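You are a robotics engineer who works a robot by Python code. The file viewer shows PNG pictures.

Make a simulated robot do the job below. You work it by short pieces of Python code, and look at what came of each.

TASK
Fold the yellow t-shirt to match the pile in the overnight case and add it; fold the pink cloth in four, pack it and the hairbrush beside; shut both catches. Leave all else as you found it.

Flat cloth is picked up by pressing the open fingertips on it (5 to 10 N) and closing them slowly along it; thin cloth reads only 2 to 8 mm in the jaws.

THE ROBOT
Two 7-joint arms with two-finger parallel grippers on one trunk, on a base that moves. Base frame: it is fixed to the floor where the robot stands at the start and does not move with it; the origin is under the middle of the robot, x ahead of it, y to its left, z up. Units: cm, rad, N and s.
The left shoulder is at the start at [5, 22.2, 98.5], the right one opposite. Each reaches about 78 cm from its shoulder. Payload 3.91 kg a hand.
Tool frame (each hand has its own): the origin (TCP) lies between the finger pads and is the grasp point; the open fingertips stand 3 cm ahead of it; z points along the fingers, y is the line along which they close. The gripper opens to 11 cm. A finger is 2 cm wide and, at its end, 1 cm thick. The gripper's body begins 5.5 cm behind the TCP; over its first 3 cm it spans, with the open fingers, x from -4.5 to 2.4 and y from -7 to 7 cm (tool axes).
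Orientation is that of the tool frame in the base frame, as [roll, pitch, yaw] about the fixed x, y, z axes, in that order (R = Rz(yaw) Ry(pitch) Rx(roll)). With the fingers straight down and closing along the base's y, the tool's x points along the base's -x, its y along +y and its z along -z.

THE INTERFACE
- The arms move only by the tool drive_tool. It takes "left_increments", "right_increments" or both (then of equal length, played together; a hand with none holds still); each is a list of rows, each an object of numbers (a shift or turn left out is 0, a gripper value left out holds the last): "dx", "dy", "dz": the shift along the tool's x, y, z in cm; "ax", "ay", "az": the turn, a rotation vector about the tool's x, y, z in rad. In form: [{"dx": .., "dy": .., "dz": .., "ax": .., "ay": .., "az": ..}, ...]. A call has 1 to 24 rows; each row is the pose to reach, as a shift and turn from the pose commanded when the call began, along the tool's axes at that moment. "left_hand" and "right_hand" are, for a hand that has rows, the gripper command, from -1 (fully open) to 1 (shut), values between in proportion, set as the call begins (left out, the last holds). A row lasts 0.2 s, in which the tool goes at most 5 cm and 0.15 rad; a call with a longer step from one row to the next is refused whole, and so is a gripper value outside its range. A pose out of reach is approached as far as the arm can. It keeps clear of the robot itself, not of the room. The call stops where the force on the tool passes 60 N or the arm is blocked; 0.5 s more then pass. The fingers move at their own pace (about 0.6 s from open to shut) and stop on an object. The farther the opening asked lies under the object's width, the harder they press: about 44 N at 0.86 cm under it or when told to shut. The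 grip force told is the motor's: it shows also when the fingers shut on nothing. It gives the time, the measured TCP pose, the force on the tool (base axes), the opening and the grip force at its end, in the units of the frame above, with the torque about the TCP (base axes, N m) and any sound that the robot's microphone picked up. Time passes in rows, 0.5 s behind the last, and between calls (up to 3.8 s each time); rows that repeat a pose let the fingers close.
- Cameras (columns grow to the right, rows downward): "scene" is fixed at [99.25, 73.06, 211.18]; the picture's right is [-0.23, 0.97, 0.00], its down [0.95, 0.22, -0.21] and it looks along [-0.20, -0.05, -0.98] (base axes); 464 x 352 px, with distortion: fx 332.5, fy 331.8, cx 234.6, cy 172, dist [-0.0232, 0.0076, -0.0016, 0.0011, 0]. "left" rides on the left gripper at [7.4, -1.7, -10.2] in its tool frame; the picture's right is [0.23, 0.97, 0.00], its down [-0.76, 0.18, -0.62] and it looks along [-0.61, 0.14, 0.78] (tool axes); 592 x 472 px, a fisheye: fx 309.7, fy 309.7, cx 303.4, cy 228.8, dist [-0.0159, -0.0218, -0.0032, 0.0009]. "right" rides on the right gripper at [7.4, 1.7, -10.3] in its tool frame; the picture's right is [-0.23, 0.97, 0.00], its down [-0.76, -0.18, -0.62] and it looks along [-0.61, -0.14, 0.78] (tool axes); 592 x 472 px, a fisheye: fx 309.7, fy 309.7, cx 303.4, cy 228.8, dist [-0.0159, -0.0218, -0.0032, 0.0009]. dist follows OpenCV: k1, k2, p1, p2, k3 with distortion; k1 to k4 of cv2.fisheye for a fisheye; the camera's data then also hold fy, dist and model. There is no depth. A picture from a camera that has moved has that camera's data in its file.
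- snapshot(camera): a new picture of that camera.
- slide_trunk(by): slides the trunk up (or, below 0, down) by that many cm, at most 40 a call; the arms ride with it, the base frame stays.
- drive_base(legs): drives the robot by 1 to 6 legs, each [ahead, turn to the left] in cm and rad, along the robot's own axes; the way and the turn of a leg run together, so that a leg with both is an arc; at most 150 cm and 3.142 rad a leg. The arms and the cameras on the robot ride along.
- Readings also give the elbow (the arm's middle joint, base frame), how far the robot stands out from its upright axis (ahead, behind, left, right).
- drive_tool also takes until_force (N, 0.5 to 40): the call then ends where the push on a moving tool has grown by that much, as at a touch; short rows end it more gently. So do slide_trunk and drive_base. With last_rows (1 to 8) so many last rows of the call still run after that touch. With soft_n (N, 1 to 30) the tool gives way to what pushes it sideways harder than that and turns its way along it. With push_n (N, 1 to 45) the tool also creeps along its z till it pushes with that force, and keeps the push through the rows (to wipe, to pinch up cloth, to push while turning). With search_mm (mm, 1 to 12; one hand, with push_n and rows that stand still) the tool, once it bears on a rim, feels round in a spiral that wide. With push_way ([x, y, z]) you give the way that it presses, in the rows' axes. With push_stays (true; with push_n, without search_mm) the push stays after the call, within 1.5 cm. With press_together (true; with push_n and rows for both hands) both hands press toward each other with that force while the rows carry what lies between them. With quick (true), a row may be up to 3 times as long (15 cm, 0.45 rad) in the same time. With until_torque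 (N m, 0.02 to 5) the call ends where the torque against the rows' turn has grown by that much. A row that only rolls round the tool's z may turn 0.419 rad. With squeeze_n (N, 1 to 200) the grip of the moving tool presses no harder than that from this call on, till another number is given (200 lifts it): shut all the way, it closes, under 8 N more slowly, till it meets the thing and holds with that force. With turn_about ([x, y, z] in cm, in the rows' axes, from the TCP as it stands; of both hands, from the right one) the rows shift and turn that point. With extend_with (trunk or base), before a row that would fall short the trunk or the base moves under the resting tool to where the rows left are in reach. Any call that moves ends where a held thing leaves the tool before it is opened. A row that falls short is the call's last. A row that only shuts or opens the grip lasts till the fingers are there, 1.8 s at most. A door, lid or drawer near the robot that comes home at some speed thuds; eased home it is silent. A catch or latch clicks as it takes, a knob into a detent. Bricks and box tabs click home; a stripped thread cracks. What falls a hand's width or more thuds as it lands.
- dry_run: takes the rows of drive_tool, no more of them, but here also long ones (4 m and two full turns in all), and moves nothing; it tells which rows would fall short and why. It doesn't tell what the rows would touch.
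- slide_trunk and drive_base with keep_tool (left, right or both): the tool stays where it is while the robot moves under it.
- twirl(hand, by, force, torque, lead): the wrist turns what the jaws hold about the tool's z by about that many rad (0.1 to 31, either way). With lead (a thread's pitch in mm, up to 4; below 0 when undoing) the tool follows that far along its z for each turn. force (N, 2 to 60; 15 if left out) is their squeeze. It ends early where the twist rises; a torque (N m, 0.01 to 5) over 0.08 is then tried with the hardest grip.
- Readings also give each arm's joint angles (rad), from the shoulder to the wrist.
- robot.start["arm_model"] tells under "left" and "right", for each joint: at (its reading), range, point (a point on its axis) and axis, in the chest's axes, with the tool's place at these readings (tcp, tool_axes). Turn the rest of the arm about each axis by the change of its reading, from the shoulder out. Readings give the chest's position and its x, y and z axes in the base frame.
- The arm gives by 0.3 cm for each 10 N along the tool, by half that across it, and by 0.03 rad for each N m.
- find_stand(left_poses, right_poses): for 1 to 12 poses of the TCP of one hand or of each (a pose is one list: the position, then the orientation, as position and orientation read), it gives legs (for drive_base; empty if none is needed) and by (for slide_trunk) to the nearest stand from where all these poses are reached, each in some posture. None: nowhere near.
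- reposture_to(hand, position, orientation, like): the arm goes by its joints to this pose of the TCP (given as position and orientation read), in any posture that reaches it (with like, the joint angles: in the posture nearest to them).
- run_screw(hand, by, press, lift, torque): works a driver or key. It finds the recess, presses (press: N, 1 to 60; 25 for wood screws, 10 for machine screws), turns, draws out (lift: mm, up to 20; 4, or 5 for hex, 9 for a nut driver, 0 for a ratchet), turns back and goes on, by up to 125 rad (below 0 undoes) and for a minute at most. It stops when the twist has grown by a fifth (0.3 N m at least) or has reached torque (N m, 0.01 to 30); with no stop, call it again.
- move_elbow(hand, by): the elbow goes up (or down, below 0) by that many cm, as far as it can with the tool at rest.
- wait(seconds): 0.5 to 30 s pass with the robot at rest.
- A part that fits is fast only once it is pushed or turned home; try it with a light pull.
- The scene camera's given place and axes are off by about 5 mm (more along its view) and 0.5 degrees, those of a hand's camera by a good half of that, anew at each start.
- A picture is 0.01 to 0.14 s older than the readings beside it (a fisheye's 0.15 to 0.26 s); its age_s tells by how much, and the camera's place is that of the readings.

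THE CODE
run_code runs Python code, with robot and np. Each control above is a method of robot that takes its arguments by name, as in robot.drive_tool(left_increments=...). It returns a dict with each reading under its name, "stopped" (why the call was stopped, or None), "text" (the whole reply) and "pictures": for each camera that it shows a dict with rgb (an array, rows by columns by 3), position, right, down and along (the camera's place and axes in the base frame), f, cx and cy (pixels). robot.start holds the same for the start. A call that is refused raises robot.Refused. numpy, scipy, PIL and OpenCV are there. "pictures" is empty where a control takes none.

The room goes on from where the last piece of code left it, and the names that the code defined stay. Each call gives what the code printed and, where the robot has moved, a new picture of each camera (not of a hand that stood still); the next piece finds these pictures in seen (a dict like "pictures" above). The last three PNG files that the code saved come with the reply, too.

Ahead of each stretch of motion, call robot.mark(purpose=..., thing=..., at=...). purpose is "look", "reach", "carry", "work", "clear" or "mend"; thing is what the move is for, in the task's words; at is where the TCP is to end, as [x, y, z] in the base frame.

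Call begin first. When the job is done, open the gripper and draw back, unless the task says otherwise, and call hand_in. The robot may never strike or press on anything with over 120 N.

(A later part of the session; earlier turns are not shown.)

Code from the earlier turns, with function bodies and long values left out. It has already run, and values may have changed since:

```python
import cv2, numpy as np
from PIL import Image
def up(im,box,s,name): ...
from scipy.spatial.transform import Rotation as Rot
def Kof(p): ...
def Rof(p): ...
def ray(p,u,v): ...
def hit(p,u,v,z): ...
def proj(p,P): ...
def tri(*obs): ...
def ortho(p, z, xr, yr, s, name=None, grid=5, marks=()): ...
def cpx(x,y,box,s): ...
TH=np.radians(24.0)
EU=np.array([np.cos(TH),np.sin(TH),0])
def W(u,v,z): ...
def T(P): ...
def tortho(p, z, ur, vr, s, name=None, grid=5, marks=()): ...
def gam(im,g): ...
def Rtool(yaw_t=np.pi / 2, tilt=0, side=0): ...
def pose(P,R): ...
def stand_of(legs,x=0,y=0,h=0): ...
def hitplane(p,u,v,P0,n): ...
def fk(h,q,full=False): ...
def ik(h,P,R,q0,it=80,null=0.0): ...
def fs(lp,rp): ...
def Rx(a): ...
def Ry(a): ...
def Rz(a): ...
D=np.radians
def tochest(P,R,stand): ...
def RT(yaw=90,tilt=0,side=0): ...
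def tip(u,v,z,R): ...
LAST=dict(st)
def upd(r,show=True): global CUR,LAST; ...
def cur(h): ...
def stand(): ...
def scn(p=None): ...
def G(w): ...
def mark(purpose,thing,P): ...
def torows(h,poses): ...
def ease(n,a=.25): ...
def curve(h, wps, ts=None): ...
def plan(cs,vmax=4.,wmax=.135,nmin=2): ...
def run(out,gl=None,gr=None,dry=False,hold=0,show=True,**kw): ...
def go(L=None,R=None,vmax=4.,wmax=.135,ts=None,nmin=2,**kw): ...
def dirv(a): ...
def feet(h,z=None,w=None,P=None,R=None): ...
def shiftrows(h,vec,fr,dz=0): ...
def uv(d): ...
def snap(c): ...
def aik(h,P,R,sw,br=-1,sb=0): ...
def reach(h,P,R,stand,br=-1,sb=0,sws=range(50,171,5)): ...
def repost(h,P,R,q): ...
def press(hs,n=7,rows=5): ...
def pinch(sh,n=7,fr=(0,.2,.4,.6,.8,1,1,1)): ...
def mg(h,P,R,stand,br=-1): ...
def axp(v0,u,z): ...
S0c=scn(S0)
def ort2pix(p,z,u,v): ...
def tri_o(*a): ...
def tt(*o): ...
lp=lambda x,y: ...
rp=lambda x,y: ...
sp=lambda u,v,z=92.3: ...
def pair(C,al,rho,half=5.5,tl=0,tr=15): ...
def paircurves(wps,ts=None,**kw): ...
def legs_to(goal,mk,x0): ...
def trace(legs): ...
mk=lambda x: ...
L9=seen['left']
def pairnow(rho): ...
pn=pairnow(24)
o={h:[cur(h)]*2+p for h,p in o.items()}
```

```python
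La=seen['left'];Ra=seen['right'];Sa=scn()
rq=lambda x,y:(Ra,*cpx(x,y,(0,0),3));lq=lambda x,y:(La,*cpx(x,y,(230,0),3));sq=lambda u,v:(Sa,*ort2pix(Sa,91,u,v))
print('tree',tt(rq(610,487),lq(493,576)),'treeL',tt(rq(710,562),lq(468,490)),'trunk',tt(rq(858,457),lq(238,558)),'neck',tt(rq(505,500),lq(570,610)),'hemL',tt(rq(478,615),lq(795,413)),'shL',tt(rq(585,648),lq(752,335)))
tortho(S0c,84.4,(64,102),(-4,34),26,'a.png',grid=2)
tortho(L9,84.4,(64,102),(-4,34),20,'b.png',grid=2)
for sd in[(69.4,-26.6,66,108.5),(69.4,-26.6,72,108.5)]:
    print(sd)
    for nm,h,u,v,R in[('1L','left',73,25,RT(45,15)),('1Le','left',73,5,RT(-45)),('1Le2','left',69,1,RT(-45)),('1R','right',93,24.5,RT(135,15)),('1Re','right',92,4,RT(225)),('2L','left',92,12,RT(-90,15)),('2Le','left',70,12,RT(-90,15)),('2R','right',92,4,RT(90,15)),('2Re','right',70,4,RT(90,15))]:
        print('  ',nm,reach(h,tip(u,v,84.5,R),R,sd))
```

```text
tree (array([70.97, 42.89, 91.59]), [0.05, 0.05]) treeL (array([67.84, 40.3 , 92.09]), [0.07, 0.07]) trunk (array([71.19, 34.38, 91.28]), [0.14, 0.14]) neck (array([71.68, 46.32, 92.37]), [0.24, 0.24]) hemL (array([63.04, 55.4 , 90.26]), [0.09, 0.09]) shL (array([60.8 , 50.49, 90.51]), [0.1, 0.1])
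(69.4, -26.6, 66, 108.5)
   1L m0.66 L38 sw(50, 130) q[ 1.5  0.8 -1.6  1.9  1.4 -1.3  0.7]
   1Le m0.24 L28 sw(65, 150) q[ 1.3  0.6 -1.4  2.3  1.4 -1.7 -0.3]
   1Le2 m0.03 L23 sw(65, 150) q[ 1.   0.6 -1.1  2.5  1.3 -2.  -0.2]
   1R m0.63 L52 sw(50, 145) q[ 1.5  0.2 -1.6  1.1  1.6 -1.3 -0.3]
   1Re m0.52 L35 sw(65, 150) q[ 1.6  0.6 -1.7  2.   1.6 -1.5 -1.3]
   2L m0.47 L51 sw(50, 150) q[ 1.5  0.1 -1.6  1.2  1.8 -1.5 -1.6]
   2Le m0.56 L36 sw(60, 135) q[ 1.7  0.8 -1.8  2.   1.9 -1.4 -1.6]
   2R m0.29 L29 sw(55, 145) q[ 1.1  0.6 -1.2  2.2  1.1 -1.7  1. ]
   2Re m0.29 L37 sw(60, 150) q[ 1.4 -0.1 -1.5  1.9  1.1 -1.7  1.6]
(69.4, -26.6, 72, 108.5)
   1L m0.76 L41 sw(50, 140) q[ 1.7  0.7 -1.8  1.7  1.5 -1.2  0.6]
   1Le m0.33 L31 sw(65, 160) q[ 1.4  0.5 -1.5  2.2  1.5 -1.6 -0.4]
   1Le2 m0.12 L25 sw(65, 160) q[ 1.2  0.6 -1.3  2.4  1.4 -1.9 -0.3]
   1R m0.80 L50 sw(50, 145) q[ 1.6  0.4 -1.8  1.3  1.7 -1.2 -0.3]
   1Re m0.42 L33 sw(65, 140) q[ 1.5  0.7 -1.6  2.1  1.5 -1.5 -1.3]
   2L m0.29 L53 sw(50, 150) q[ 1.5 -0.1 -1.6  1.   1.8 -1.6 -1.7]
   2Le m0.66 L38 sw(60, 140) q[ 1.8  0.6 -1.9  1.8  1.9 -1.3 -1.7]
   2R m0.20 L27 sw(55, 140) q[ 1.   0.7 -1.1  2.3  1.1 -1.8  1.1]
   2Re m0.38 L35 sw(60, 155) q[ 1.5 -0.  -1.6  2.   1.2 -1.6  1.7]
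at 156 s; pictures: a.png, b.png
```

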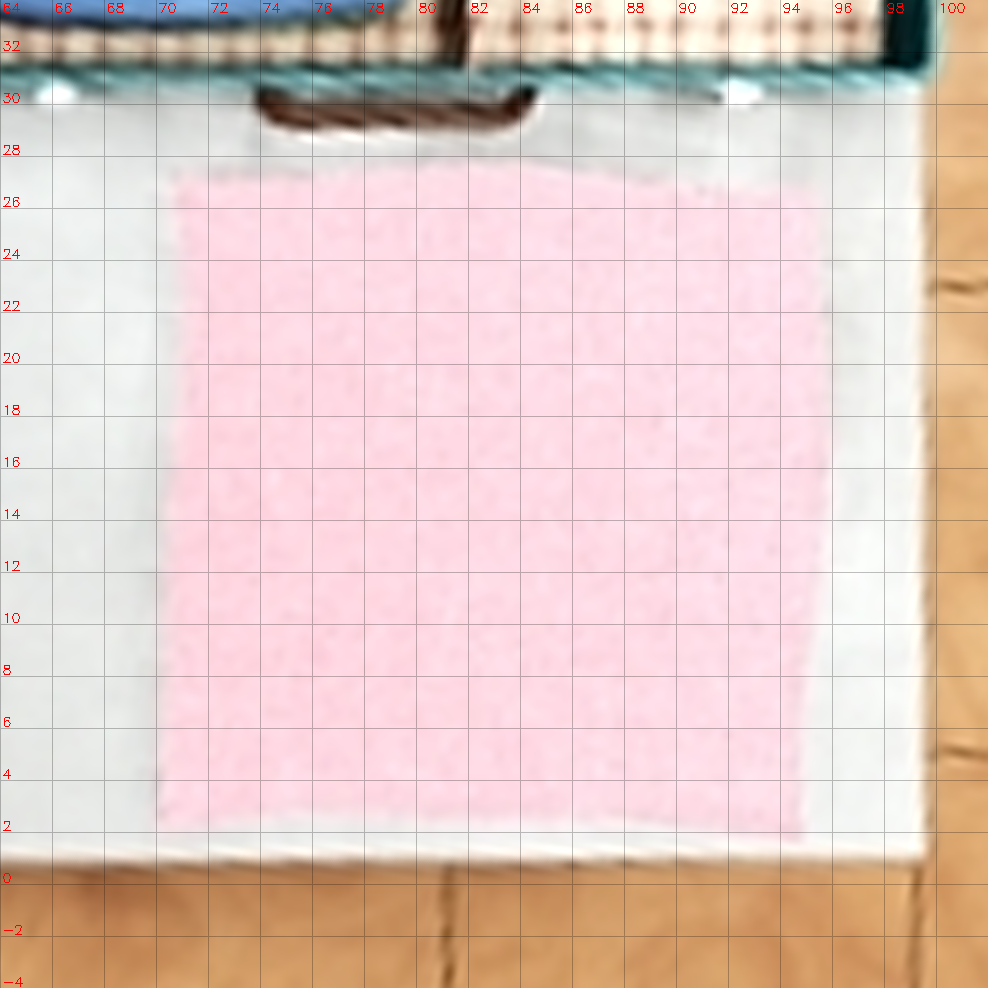

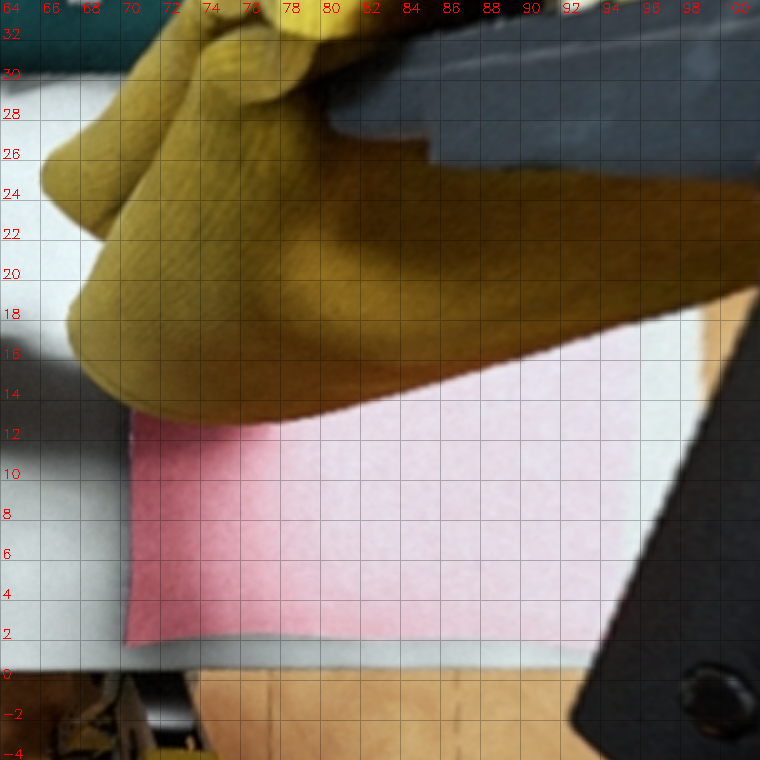

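```python
pL=np.array([70.7,27.0])+dirv(-45)*3.2+dirv(45)*.4;pR=np.array([95.6,26.5])+dirv(-135)*3.2+dirv(135)*.4
mark('reach','pink cloth',W(*pR,90))
upd(robot.drive_base(legs=[[-5,0],[-5.5,float(D(-18))]]))
Lw=[(W(pL[0]+1,pL[1]-2,93),RT(35,13)),(W(*pL,87),RT(45,15))];Rw=[(W(pR[0],pR[1]-3,93),RT(140,15)),(W(*pR,87),RT(135,15))]
d=go(L=Lw,R=Rw,ts=[.65,1],dry=True)
if 'every row' in d['text']:
    r=go(L=Lw,R=Rw,ts=[.65,1],gl=3.6,gr=3.6,vmax=3)
    Rc=snap('right');Lc=snap('left')
    tortho(Rc,84.4,(86,102),(18,34),45,'b.png',grid=1,marks=feet('right'))
    tortho(Lc,84.4,(64,80),(18,34),45,'a.png',grid=1,marks=feet('left'))
```

```text
t 158.1 stop: None | base [ 69.1 -27.3] 69.5 chest z 108.5
  left tips [79.04 18.89 99.99] F [-0.2  1.1  1.5] w 2.42 g 0.0 elb [ 49.  11. 123.] q [ 2.14  0.43 -1.86  1.73  1.82 -1.39 -0.3 ]
  right tips [ 89.59  15.45 100.04] F [ 1.7 -1.   1.7] w 2.38 g 0.0 elb [114. -11. 116.] q [ 1.85  0.55 -1.52  1.75  1.71 -1.37 -0.42]
  > stops so far: 1
14 rows: every row is in reach
t 161.4 stop: None | base [ 69.1 -27.3] 69.4 chest z 108.7
  left tips [73.24 24.94 86.98] F [-0.5  0.   1.2] w 3.61 g 0.0 elb [ 43.  13. 116.] q [ 1.93  0.65 -2.07  1.76  1.66 -1.04  0.62]
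  right tips [93.07 24.51 86.96] F [-0.5 -1.   0.5] w 3.58 g 0.1 elb [109.  -6. 109.] q [ 1.6   0.32 -1.64  1.17  1.7  -1.28 -0.31]
  > left joints allow a turn about the tool's z of: [3.491, -2.443]
  > right joints allow a turn about the tool's z of: [3.316, -2.618]
  > stops so far: 1
at 161 s; pictures: scene, right, left, b.png, a.png
```

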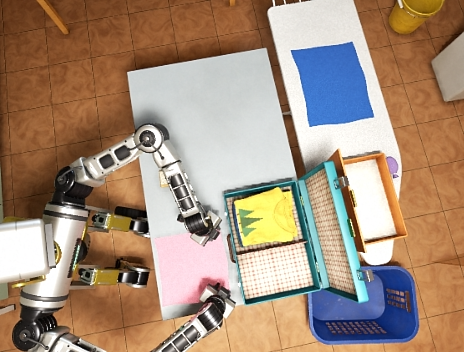

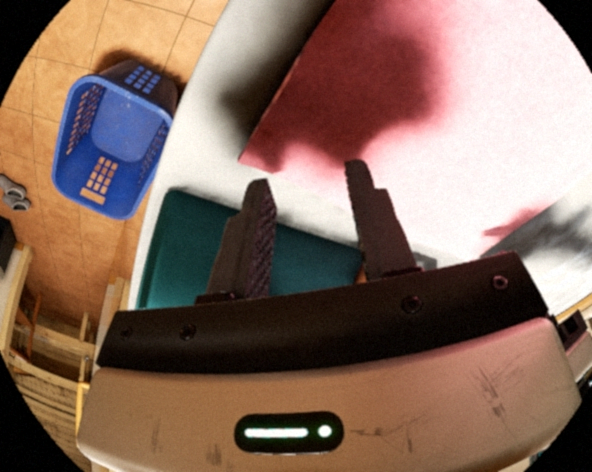

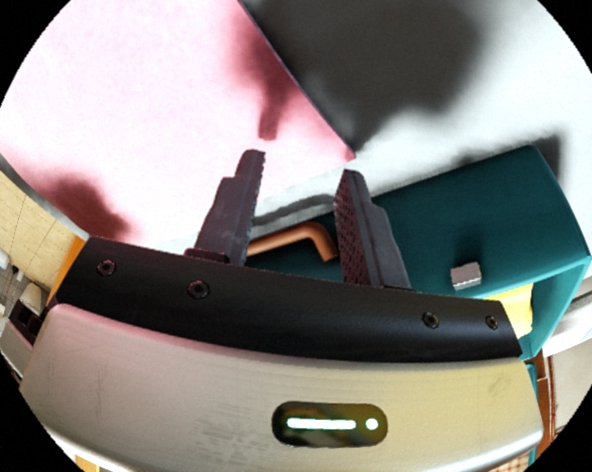

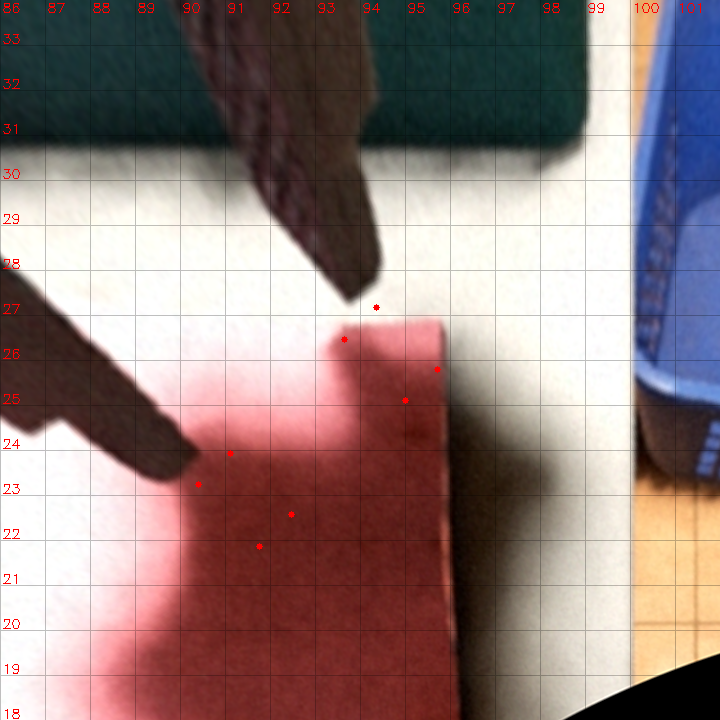

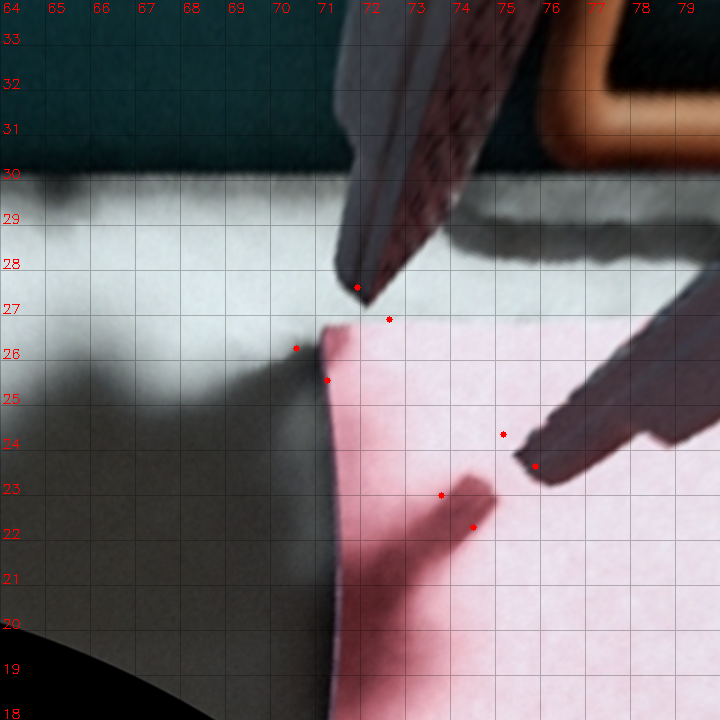

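```python
for h,p in(('left',Lc),('right',Rc)):
    P,R=cur(h);w=LAST[h+'_grip_width']
    im=cv2.resize(p['rgb'][120:240,220:400],None,fx=6,fy=6,interpolation=cv2.INTER_CUBIC)
    for s in(-1,1):
        for x in(-1,-.5,.5,1):
            for z in(3,1):
                a,b_=proj(p,P+R@np.array([x,s*w/2,z]))[0];cv2.circle(im,(int((a-220+.5)*6),int((b_-120+.5)*6)),4,(0,255,0) if z==3 else (255,255,0),-1)
    Image.fromarray(im).save('a.png' if h=='left' else 'b.png')
```

```text
at 161 s; pictures: a.png, b.png
```

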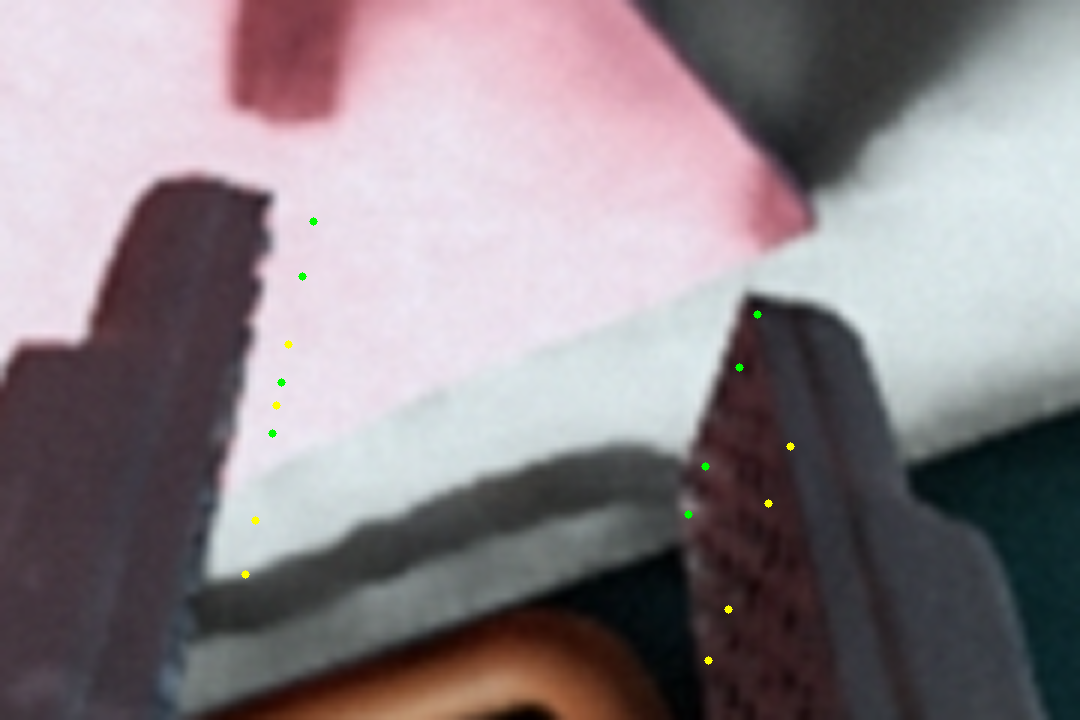

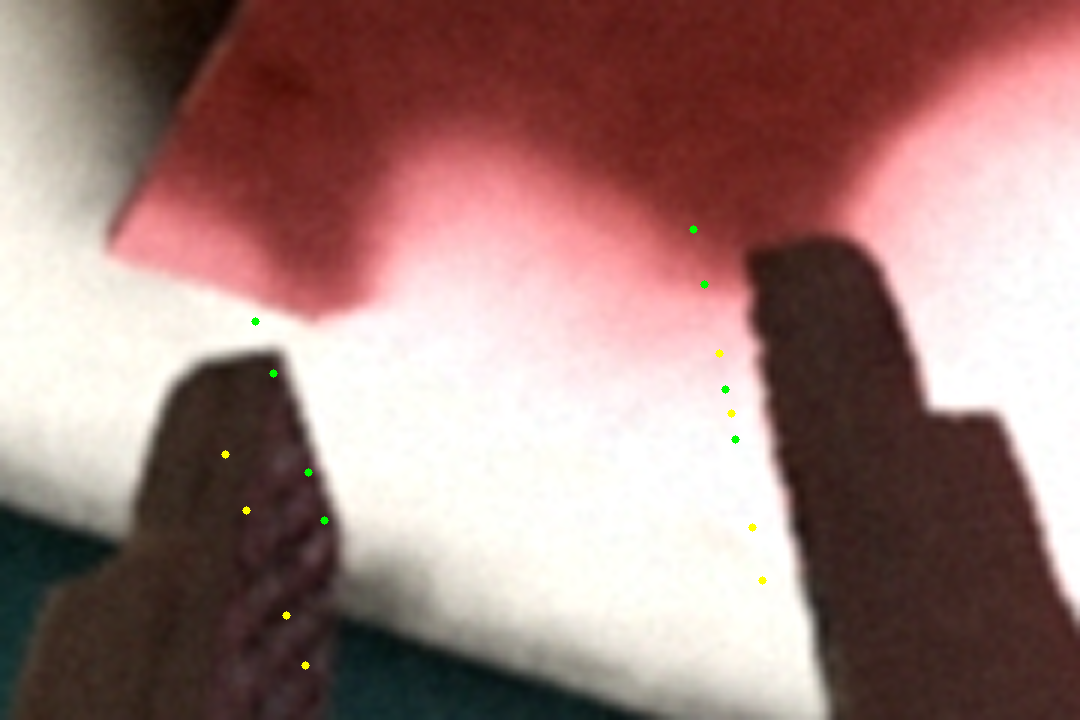

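```python
def cal(p,h):
    p=dict(p);a,b_=(.21,.18) if h=='left' else (-.31,-.23)
    p['position']=np.array(p['position'])+a*np.array(p['right'])+b_*np.array(p['down']);return p
def hs(h):return cal(snap(h),h)
cLp=T(hit(cal(Lc,'left'),356,157,84.4))[:2];cRp=T(hit(cal(Rc,'right'),237.5,161.5,84.4))[:2];print(cLp,cRp)
pL=cLp+dirv(-45)*3.3+dirv(45)*.7;pR=cRp+dirv(-135)*3.3+dirv(135)*.7;print(pL,pR)
go(L=[(W(*pL,84.75),RT(45,15))],R=[(W(*pR,84.75),RT(135,15))],vmax=1.2,show=False)
r=press(['left','right'],n=7)
if min(LAST['left_wrist_force'][2],LAST['right_wrist_force'][2])>4:
    mark('work','pink cloth',W(92,5,88))
    r=pinch({'left':uv(dirv(-45))*1.3,'right':uv(dirv(-135))*1.3},n=7,fr=(0,.15,.3,.45,.6,.75,.9,1,1,1))
```

```text
[71.06586265 27.03153194] [96.15884637 26.73244849]
[73.89428977 25.19305431] [93.33041924 24.89397086]
t 163.4 stop: None | base [ 69.1 -27.3] 69.4 chest z 108.71
  left tips [73.93 25.27 84.55] F [-1.9 -0.4  6.1] w 3.61 g 0.0 elb [ 44.  14. 115.] q [ 1.87  0.62 -2.08  1.72  1.61 -1.    0.65]
  right tips [93.27 24.9  84.55] F [ 1.6 -2.3  4.9] w 3.58 g 0.1 elb [108.  -6. 108.] q [ 1.55  0.31 -1.64  1.13  1.67 -1.24 -0.34]
  > left joints allow a turn about the tool's z of: [3.665, -2.269]
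  > right joints allow a turn about the tool's z of: [3.316, -2.618]
  > stops so far: 1
t 170.4 stop: None | base [ 69.1 -27.3] 69.4 chest z 108.71
  left tips [74.9  24.56 84.5 ] F [-2.8  1.9  7.2] w 0.49 g 9.5 elb [ 45.  14. 115.] q [ 1.87  0.59 -2.07  1.73  1.59 -1.01  0.7 ]
  right tips [92.36 24.18 84.53] F [-0.   0.4  6.4] w 0.0 g 2.5 elb [109.  -6. 108.] q [ 1.55  0.32 -1.64  1.19  1.66 -1.24 -0.29]
  > left joints allow a turn about the tool's z of: [3.665, -2.269]
  > right joints allow a turn about the tool's z of: [3.316, -2.618]
  > stops so far: 1
at 170 s; pictures: scene, right, left
```

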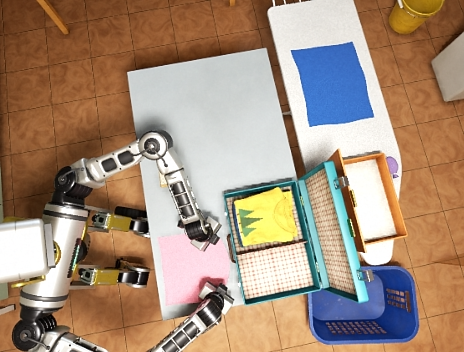

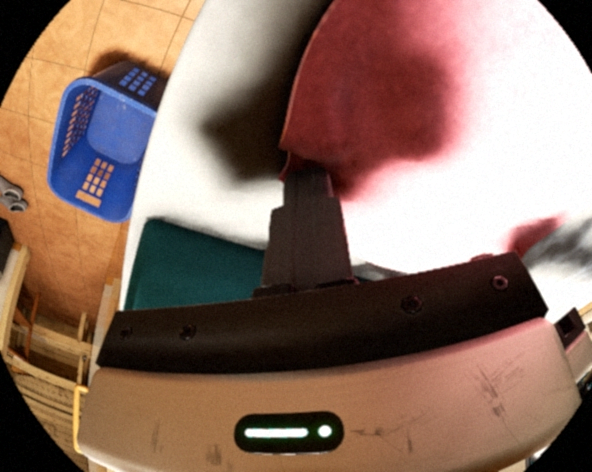

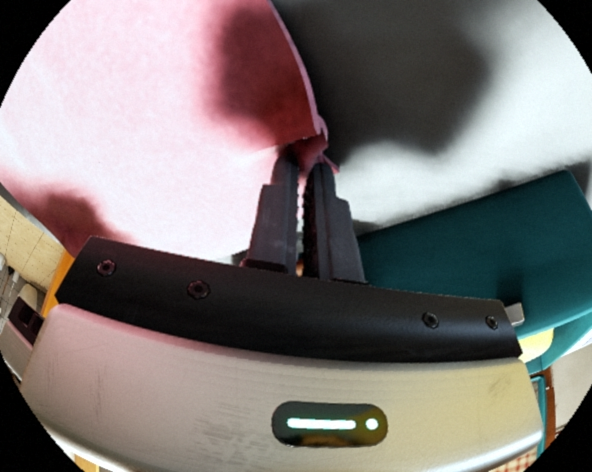

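```python
mark('mend','pink cloth',W(92.6,24,87.5))
o=plan({'right':curve('right',[(W(92.4,24.2,86.3),RT(135,12))])},vmax=1.2,nmin=2)
run(o,show=False)
r=go(R=[(W(92.5,24.0,86.6),RT(135,10))],gr=4.4,nmin=2)
Rc=hs('right')
tortho(Rc,84.45,(84,102),(14,32),45,'b.png',grid=1,marks=feet('right'))
tortho(scn(snap('scene')),84.4,(64,102),(-4,34),22,'a.png',grid=2);
```

```text
t 172.7 stop: None | base [ 69.1 -27.3] 69.4 chest z 108.7
  left tips [74.92 24.55 84.5 ] F [-3.   1.3  7.7] w 0.49 g 9.5 elb [ 45.  14. 115.] q [ 1.87  0.59 -2.07  1.73  1.59 -1.01  0.7 ]
  right tips [92.43 23.98 86.52] F [ 1.5 -0.9  0.4] w 4.38 g 0.0 elb [107.  -5. 109.] q [ 1.6   0.26 -1.64  1.13  1.67 -1.35 -0.28]
  > right joints allow a turn about the tool's z of: [3.316, -2.618]
  > stops so far: 1
at 173 s; pictures: scene, right, b.png, a.png
```

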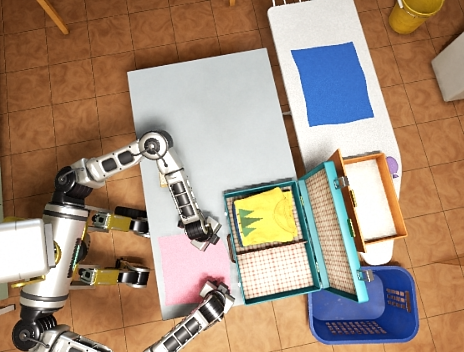

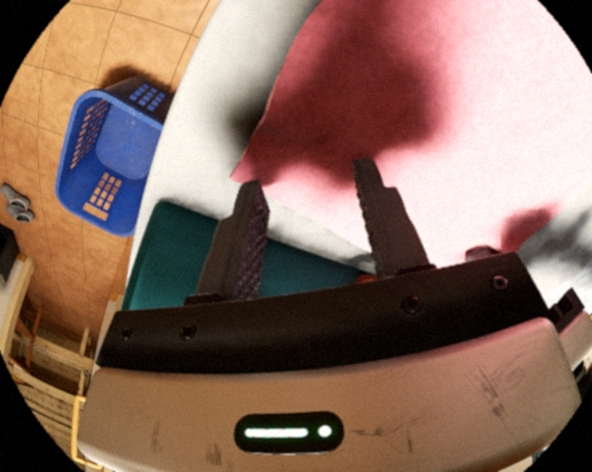

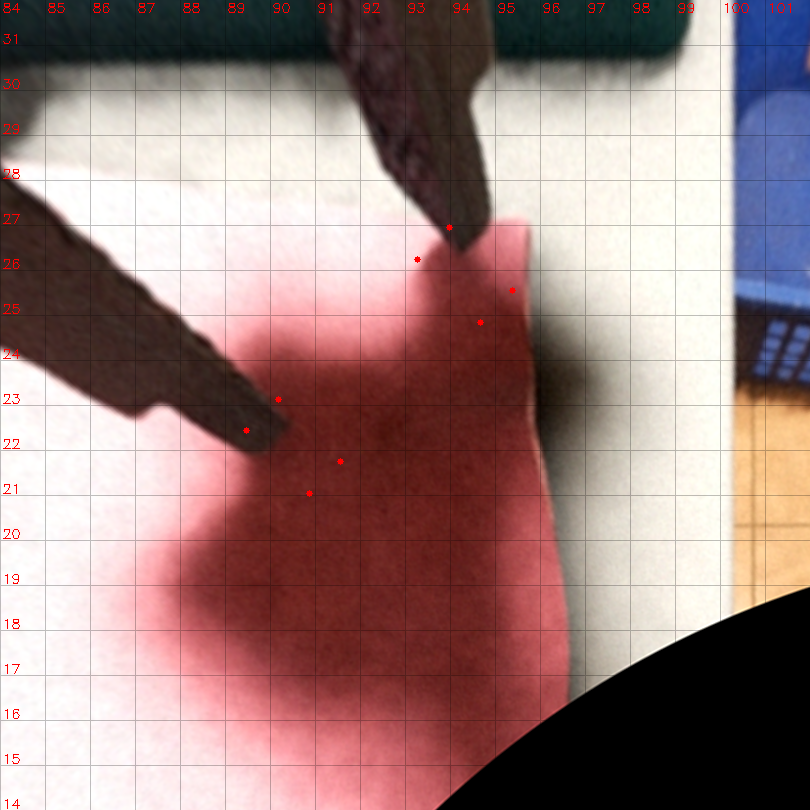

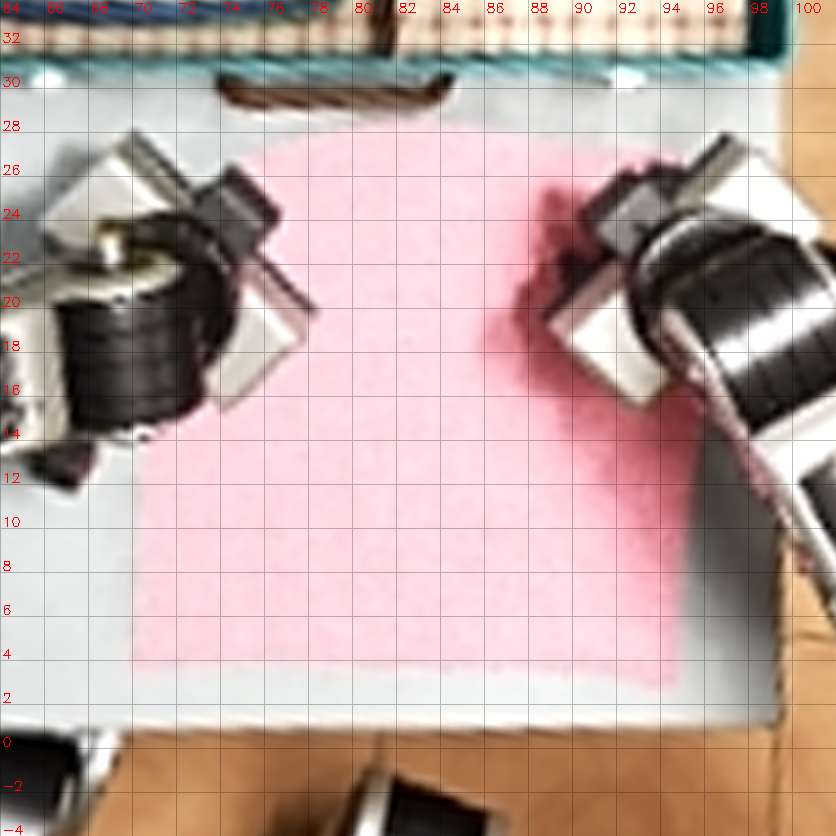

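```python
pR=np.array([92.45,24.6])
go(R=[(W(*pR,84.55),RT(135,10))],vmax=1.2,show=False)
r=press(['right'],n=9,rows=5)
r=pinch({'right':uv(dirv(-135))*1.2},n=9,fr=(0,0,.1,.25,.4,.55,.7,.85,1,1,1,1))
```

```text
t 174.6 stop: None | base [ 69.1 -27.3] 69.4 chest z 108.71
  left tips [74.91 24.54 84.5 ] F [-2.7  1.8  7.5] w 0.49 g 9.3 elb [ 45.  14. 115.] q [ 1.87  0.59 -2.07  1.73  1.59 -1.01  0.7 ]
  right tips [92.48 24.65 84.43] F [ 0.7 -2.5  8.8] w 4.38 g 0.1 elb [107.  -4. 108.] q [ 1.56  0.23 -1.64  1.06  1.66 -1.33 -0.32]
  > right joints allow a turn about the tool's z of: [3.316, -2.618]
  > stops so far: 1
t 179.8 stop: None | base [ 69.1 -27.3] 69.4 chest z 108.71
  left tips [74.94 24.52 84.5 ] F [-2.2  1.3  7.6] w 0.49 g 9.6 elb [ 45.  14. 115.] q [ 1.87  0.59 -2.07  1.73  1.59 -1.01  0.7 ]
  right tips [91.69 23.93 84.46] F [1.3 2.3 9.1] w 0.43 g 8.7 elb [107.  -5. 108.] q [ 1.56  0.25 -1.64  1.13  1.64 -1.33 -0.27]
  > right joints allow a turn about the tool's z of: [3.316, -2.618]
  > stops so far: 1
at 180 s; pictures: scene, right
```

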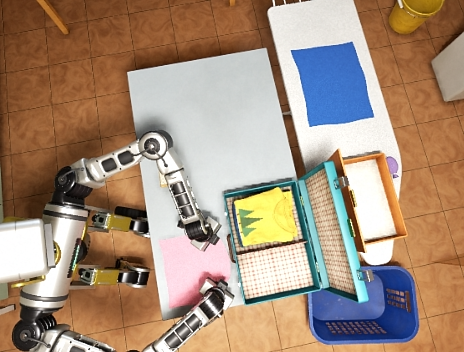

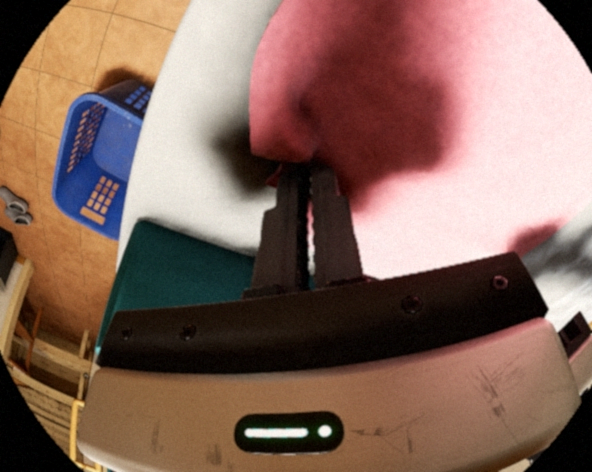

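```python
def pinkimg(p,z,ur,vr,s,name,grid=2,marks=()):
    q=dict(p);im=p['rgb'].astype(float);k=np.clip((im[...,0]-im[...,1])*5,0,255)
    q['rgb']=np.clip(im*.55+np.dstack([k*.45,0*k,k*.2]),0,255).astype(np.uint8);return tortho(q,z,ur,vr,s,name,grid,marks)
pinkimg(scn(),84.4,(64,102),(-4,34),26,'a.png');
```

```text
at 180 s; pictures: a.png
```

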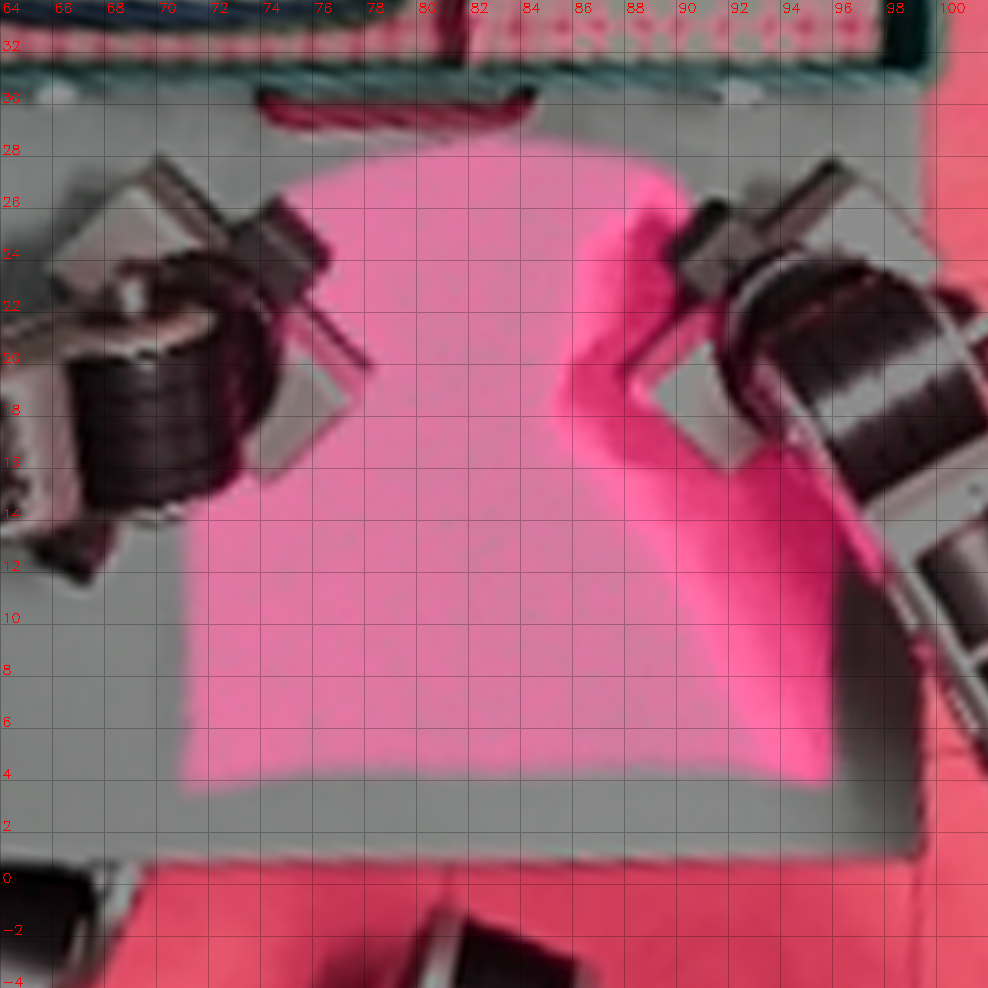

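```python
vz=[(23.3,88),(19.5,91.2),(14.5,91.9),(9.9,89.5),(7.0,85.8)];fy=[.08,.3,.55,.8,1]
Lw=[(W(74.9-.2*f,v,z),RT(45-90*f,15*(1-f))) for (v,z),f in zip(vz,fy)]
Rw=[(W(91.7-.1*f,v-.6+1.5*f,z),RT(135+90*f,10*(1-f))) for (v,z),f in zip(vz,fy)]
ts=[.17,.38,.58,.8,1]
d=go(L=Lw,R=Rw,ts=ts,vmax=2.0,dry=True)
if 'every row' in d['text']:
    mark('work','pink cloth',W(91.6,7.9,88.8))
    r=go(L=Lw,R=Rw,ts=ts,vmax=2.0,gl=0,gr=0,squeeze_n=30)
    pinkimg(scn(snap('scene')),84.8,(64,102),(-4,34),22,'a.png')
    tortho(hs('left'),84.5,(64,90),(-2,22),28,'b.png',grid=2);tortho(hs('right'),84.5,(76,102),(-2,22),28,'c.png',grid=2)
```

```text
19 rows: every row is in reach
t 184.2 stop: None | base [ 69.1 -27.3] 69.4 chest z 108.45
  left tips [74.71  6.92 85.54] F [0.9 0.5 4.4] w 0.4 g 26.0 elb [ 48.  14. 116.] q [ 1.88  0.48 -1.93  2.09  1.72 -1.25 -0.45]
  right tips [91.46  7.79 85.55] F [-0.3 -0.3  3.5] w 0.32 g 24.5 elb [114. -10. 109.] q [ 1.6   0.55 -1.64  1.86  1.59 -1.52 -1.4 ]
  > left joints allow a turn about the tool's z of: [2.443, -3.84]
  > right joints allow a turn about the tool's z of: [4.363, -1.571]
  > stops so far: 1
at 184 s; pictures: scene, right, left, a.png, b.png, c.png
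```

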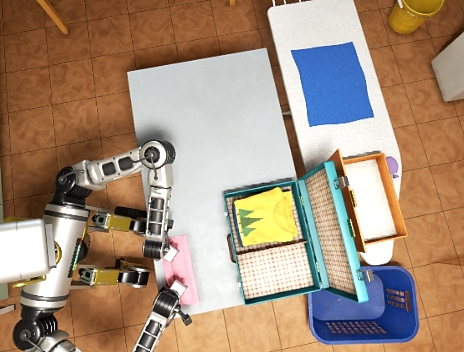

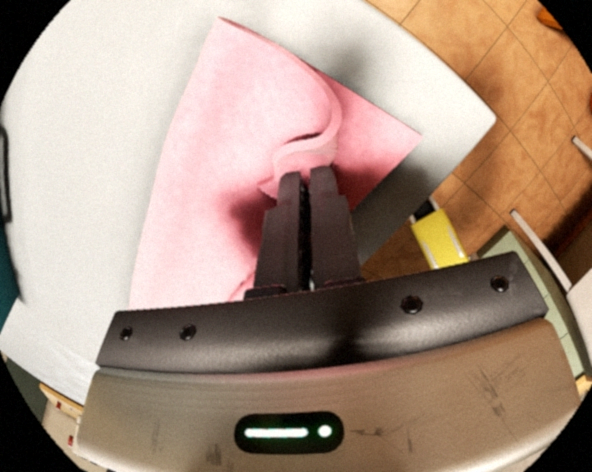

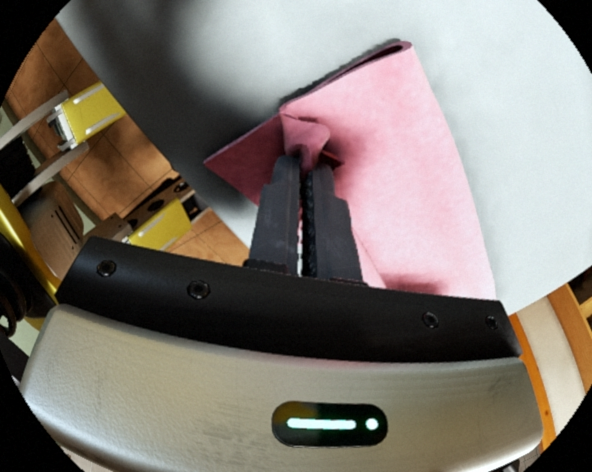

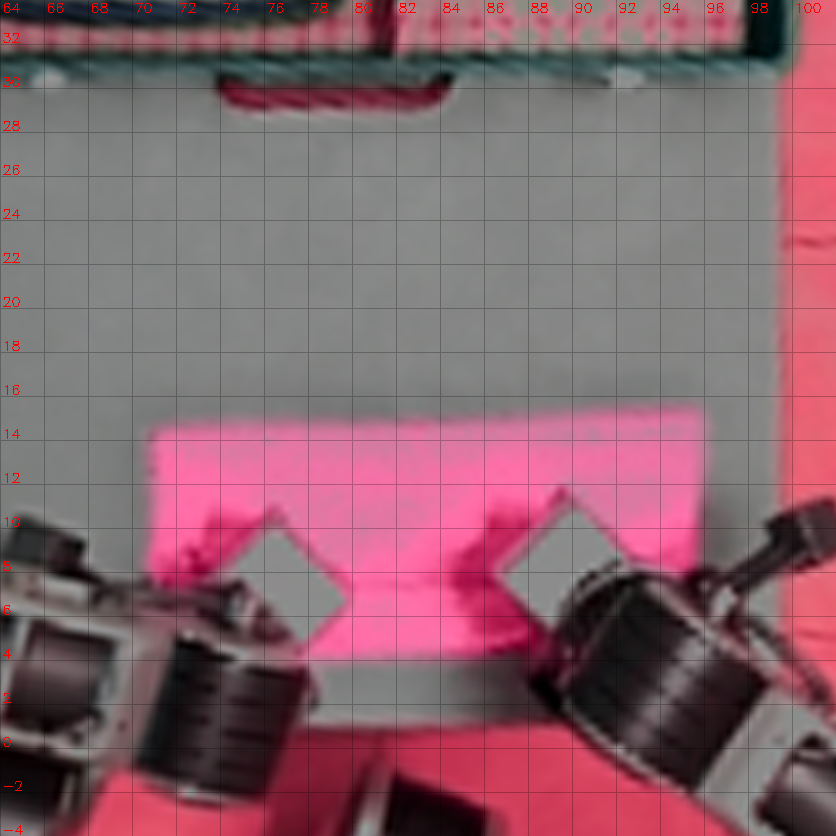

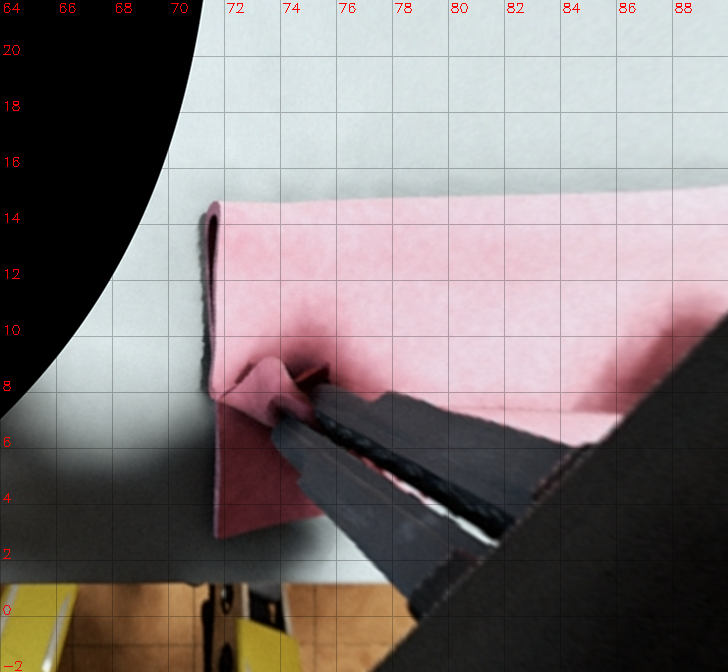

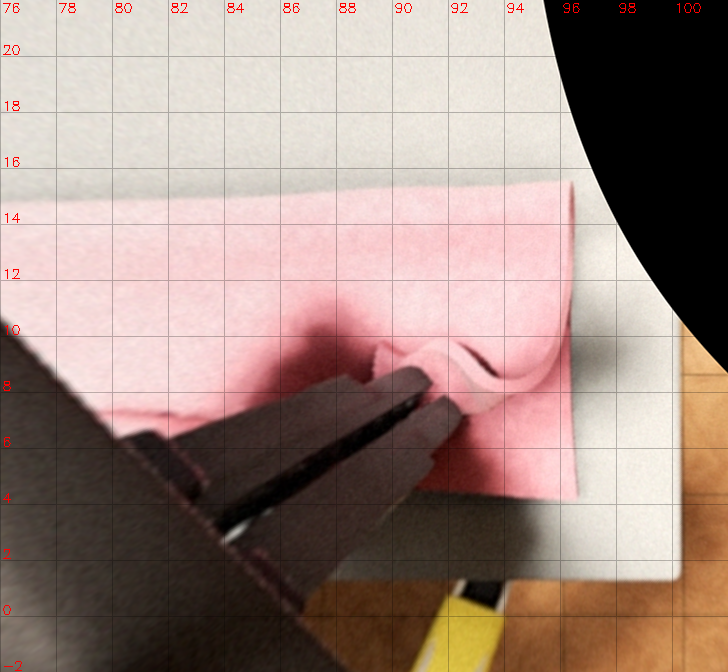

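```python
Lw=[(W(75.0,7.5,87.3),RT(-45)),(W(75.2,8.0,85.6),RT(-45))];Rw=[(W(91.7,8.9,87.6),RT(225)),(W(91.8,9.6,85.6),RT(225))]
r=go(L=Lw,R=Rw,ts=[.5,1],vmax=1.2)
tortho(hs('left'),84.5,(64,90),(-2,22),28,'b.png',grid=2);tortho(hs('right'),84.5,(76,102),(-2,22),28,'c.png',grid=2);
```

```text
t 185.8 stop: None | base [ 69.1 -27.3] 69.4 chest z 108.45
  left tips [75.23  7.98 85.61] F [-1.2 -0.5  3.8] w 0.4 g 26.2 elb [ 48.  14. 116.] q [ 1.87  0.47 -1.92  2.05  1.73 -1.27 -0.5 ]
  right tips [91.79  9.69 85.65] F [-0.5  0.7  7.5] w 0.32 g 24.7 elb [113. -10. 109.] q [ 1.6   0.52 -1.63  1.78  1.58 -1.52 -1.45]
  > left joints allow a turn about the tool's z of: [2.443, -3.84]
  > right joints allow a turn about the tool's z of: [4.363, -1.396]
  > stops so far: 1
at 186 s; pictures: scene, right, left, b.png, c.png
```

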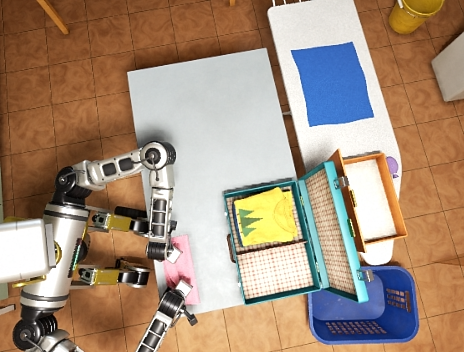

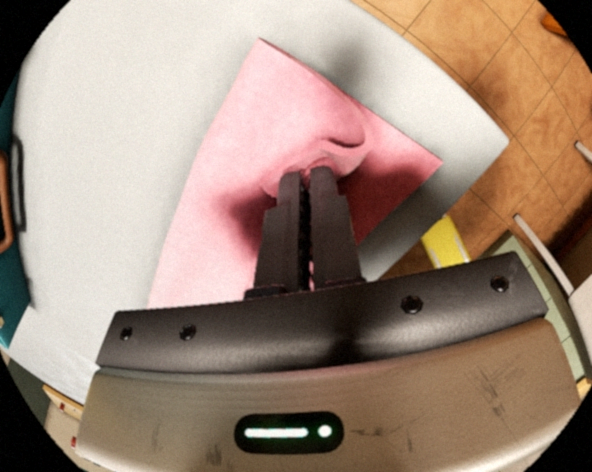

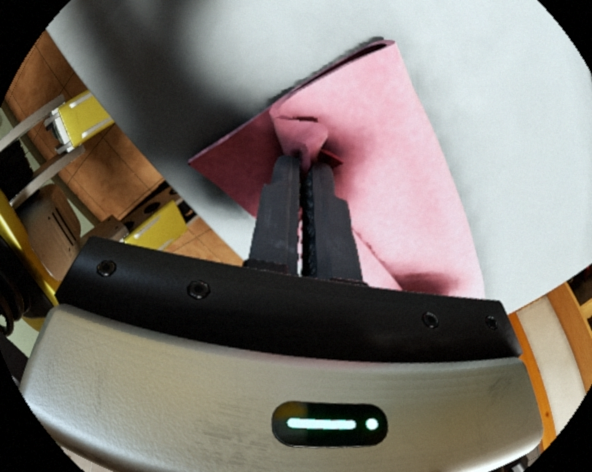

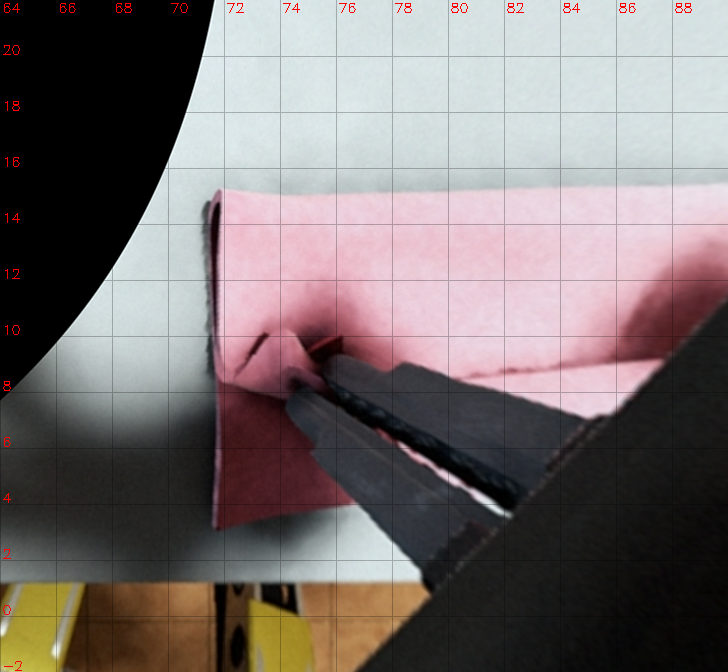

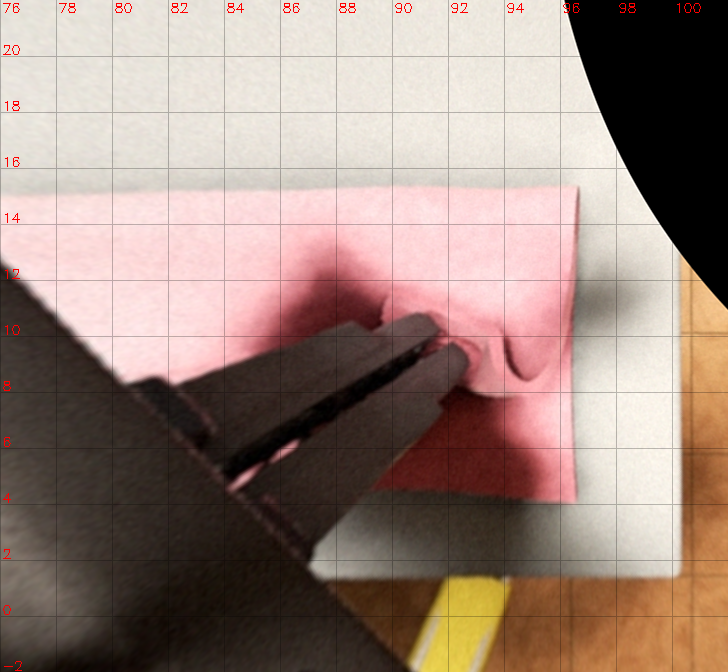

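```python
def rollu(R,a):return Rot.from_rotvec(EU*D(a)).as_matrix()@R
print((Rz(-TH)@rollu(RT(-45),35)[:,2]).round(2))
st_=[(10.0,89,10),(13.3,91.6,20),(11.3,89.8,32),(8.0,86.1,35)]
Lw=[(W(75.2,v,z),rollu(RT(-45),a)) for v,z,a in st_];Rw=[(W(92.0,v+dv,z-.2),rollu(RT(225),a)) for (v,z,a),dv in zip(st_,(1.2,.6,1.0,1.4))]
ts=[.22,.48,.72,1]
d=go(L=Lw,R=Rw,ts=ts,vmax=2.0,dry=True)
if 'every row' in d['text']:
    mark('mend','pink cloth',W(92,8,88.5))
    r=go(L=Lw,R=Rw,ts=ts,vmax=2.0)
    tortho(hs('left'),84.5,(64,90),(-2,22),28,'b.png',grid=2);tortho(hs('right'),84.5,(76,102),(-2,22),28,'c.png',grid=2)
    pinkimg(scn(snap('scene')),84.8,(64,102),(-4,22),26,'a.png')
```

```text
[-0.    0.57 -0.82]
12 rows: every row is in reach
t 189.1 stop: None | base [ 69.1 -27.3] 69.4 chest z 108.55
  left tips [75.19  8.   86.07] F [-0.2  2.8  0.2] w 0.4 g 26.1 elb [ 58.  12. 120.] q [ 1.98  0.14 -2.05  2.3   1.23 -1.48  0.19]
  right tips [92.09  9.33 85.75] F [-0.9  0.1  2.5] w 0.3 g 24.5 elb [118. -16. 107.] q [ 1.52  0.78 -1.7   2.3   0.84 -1.26 -1.06]
  > left joints allow a turn about the tool's z of: [3.316, -2.967]
  > right joints allow a turn about the tool's z of: [5.236, -2.618]
  > stops so far: 1
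at 189 s; pictures: scene, right, left, b.png, c.png, a.png
```

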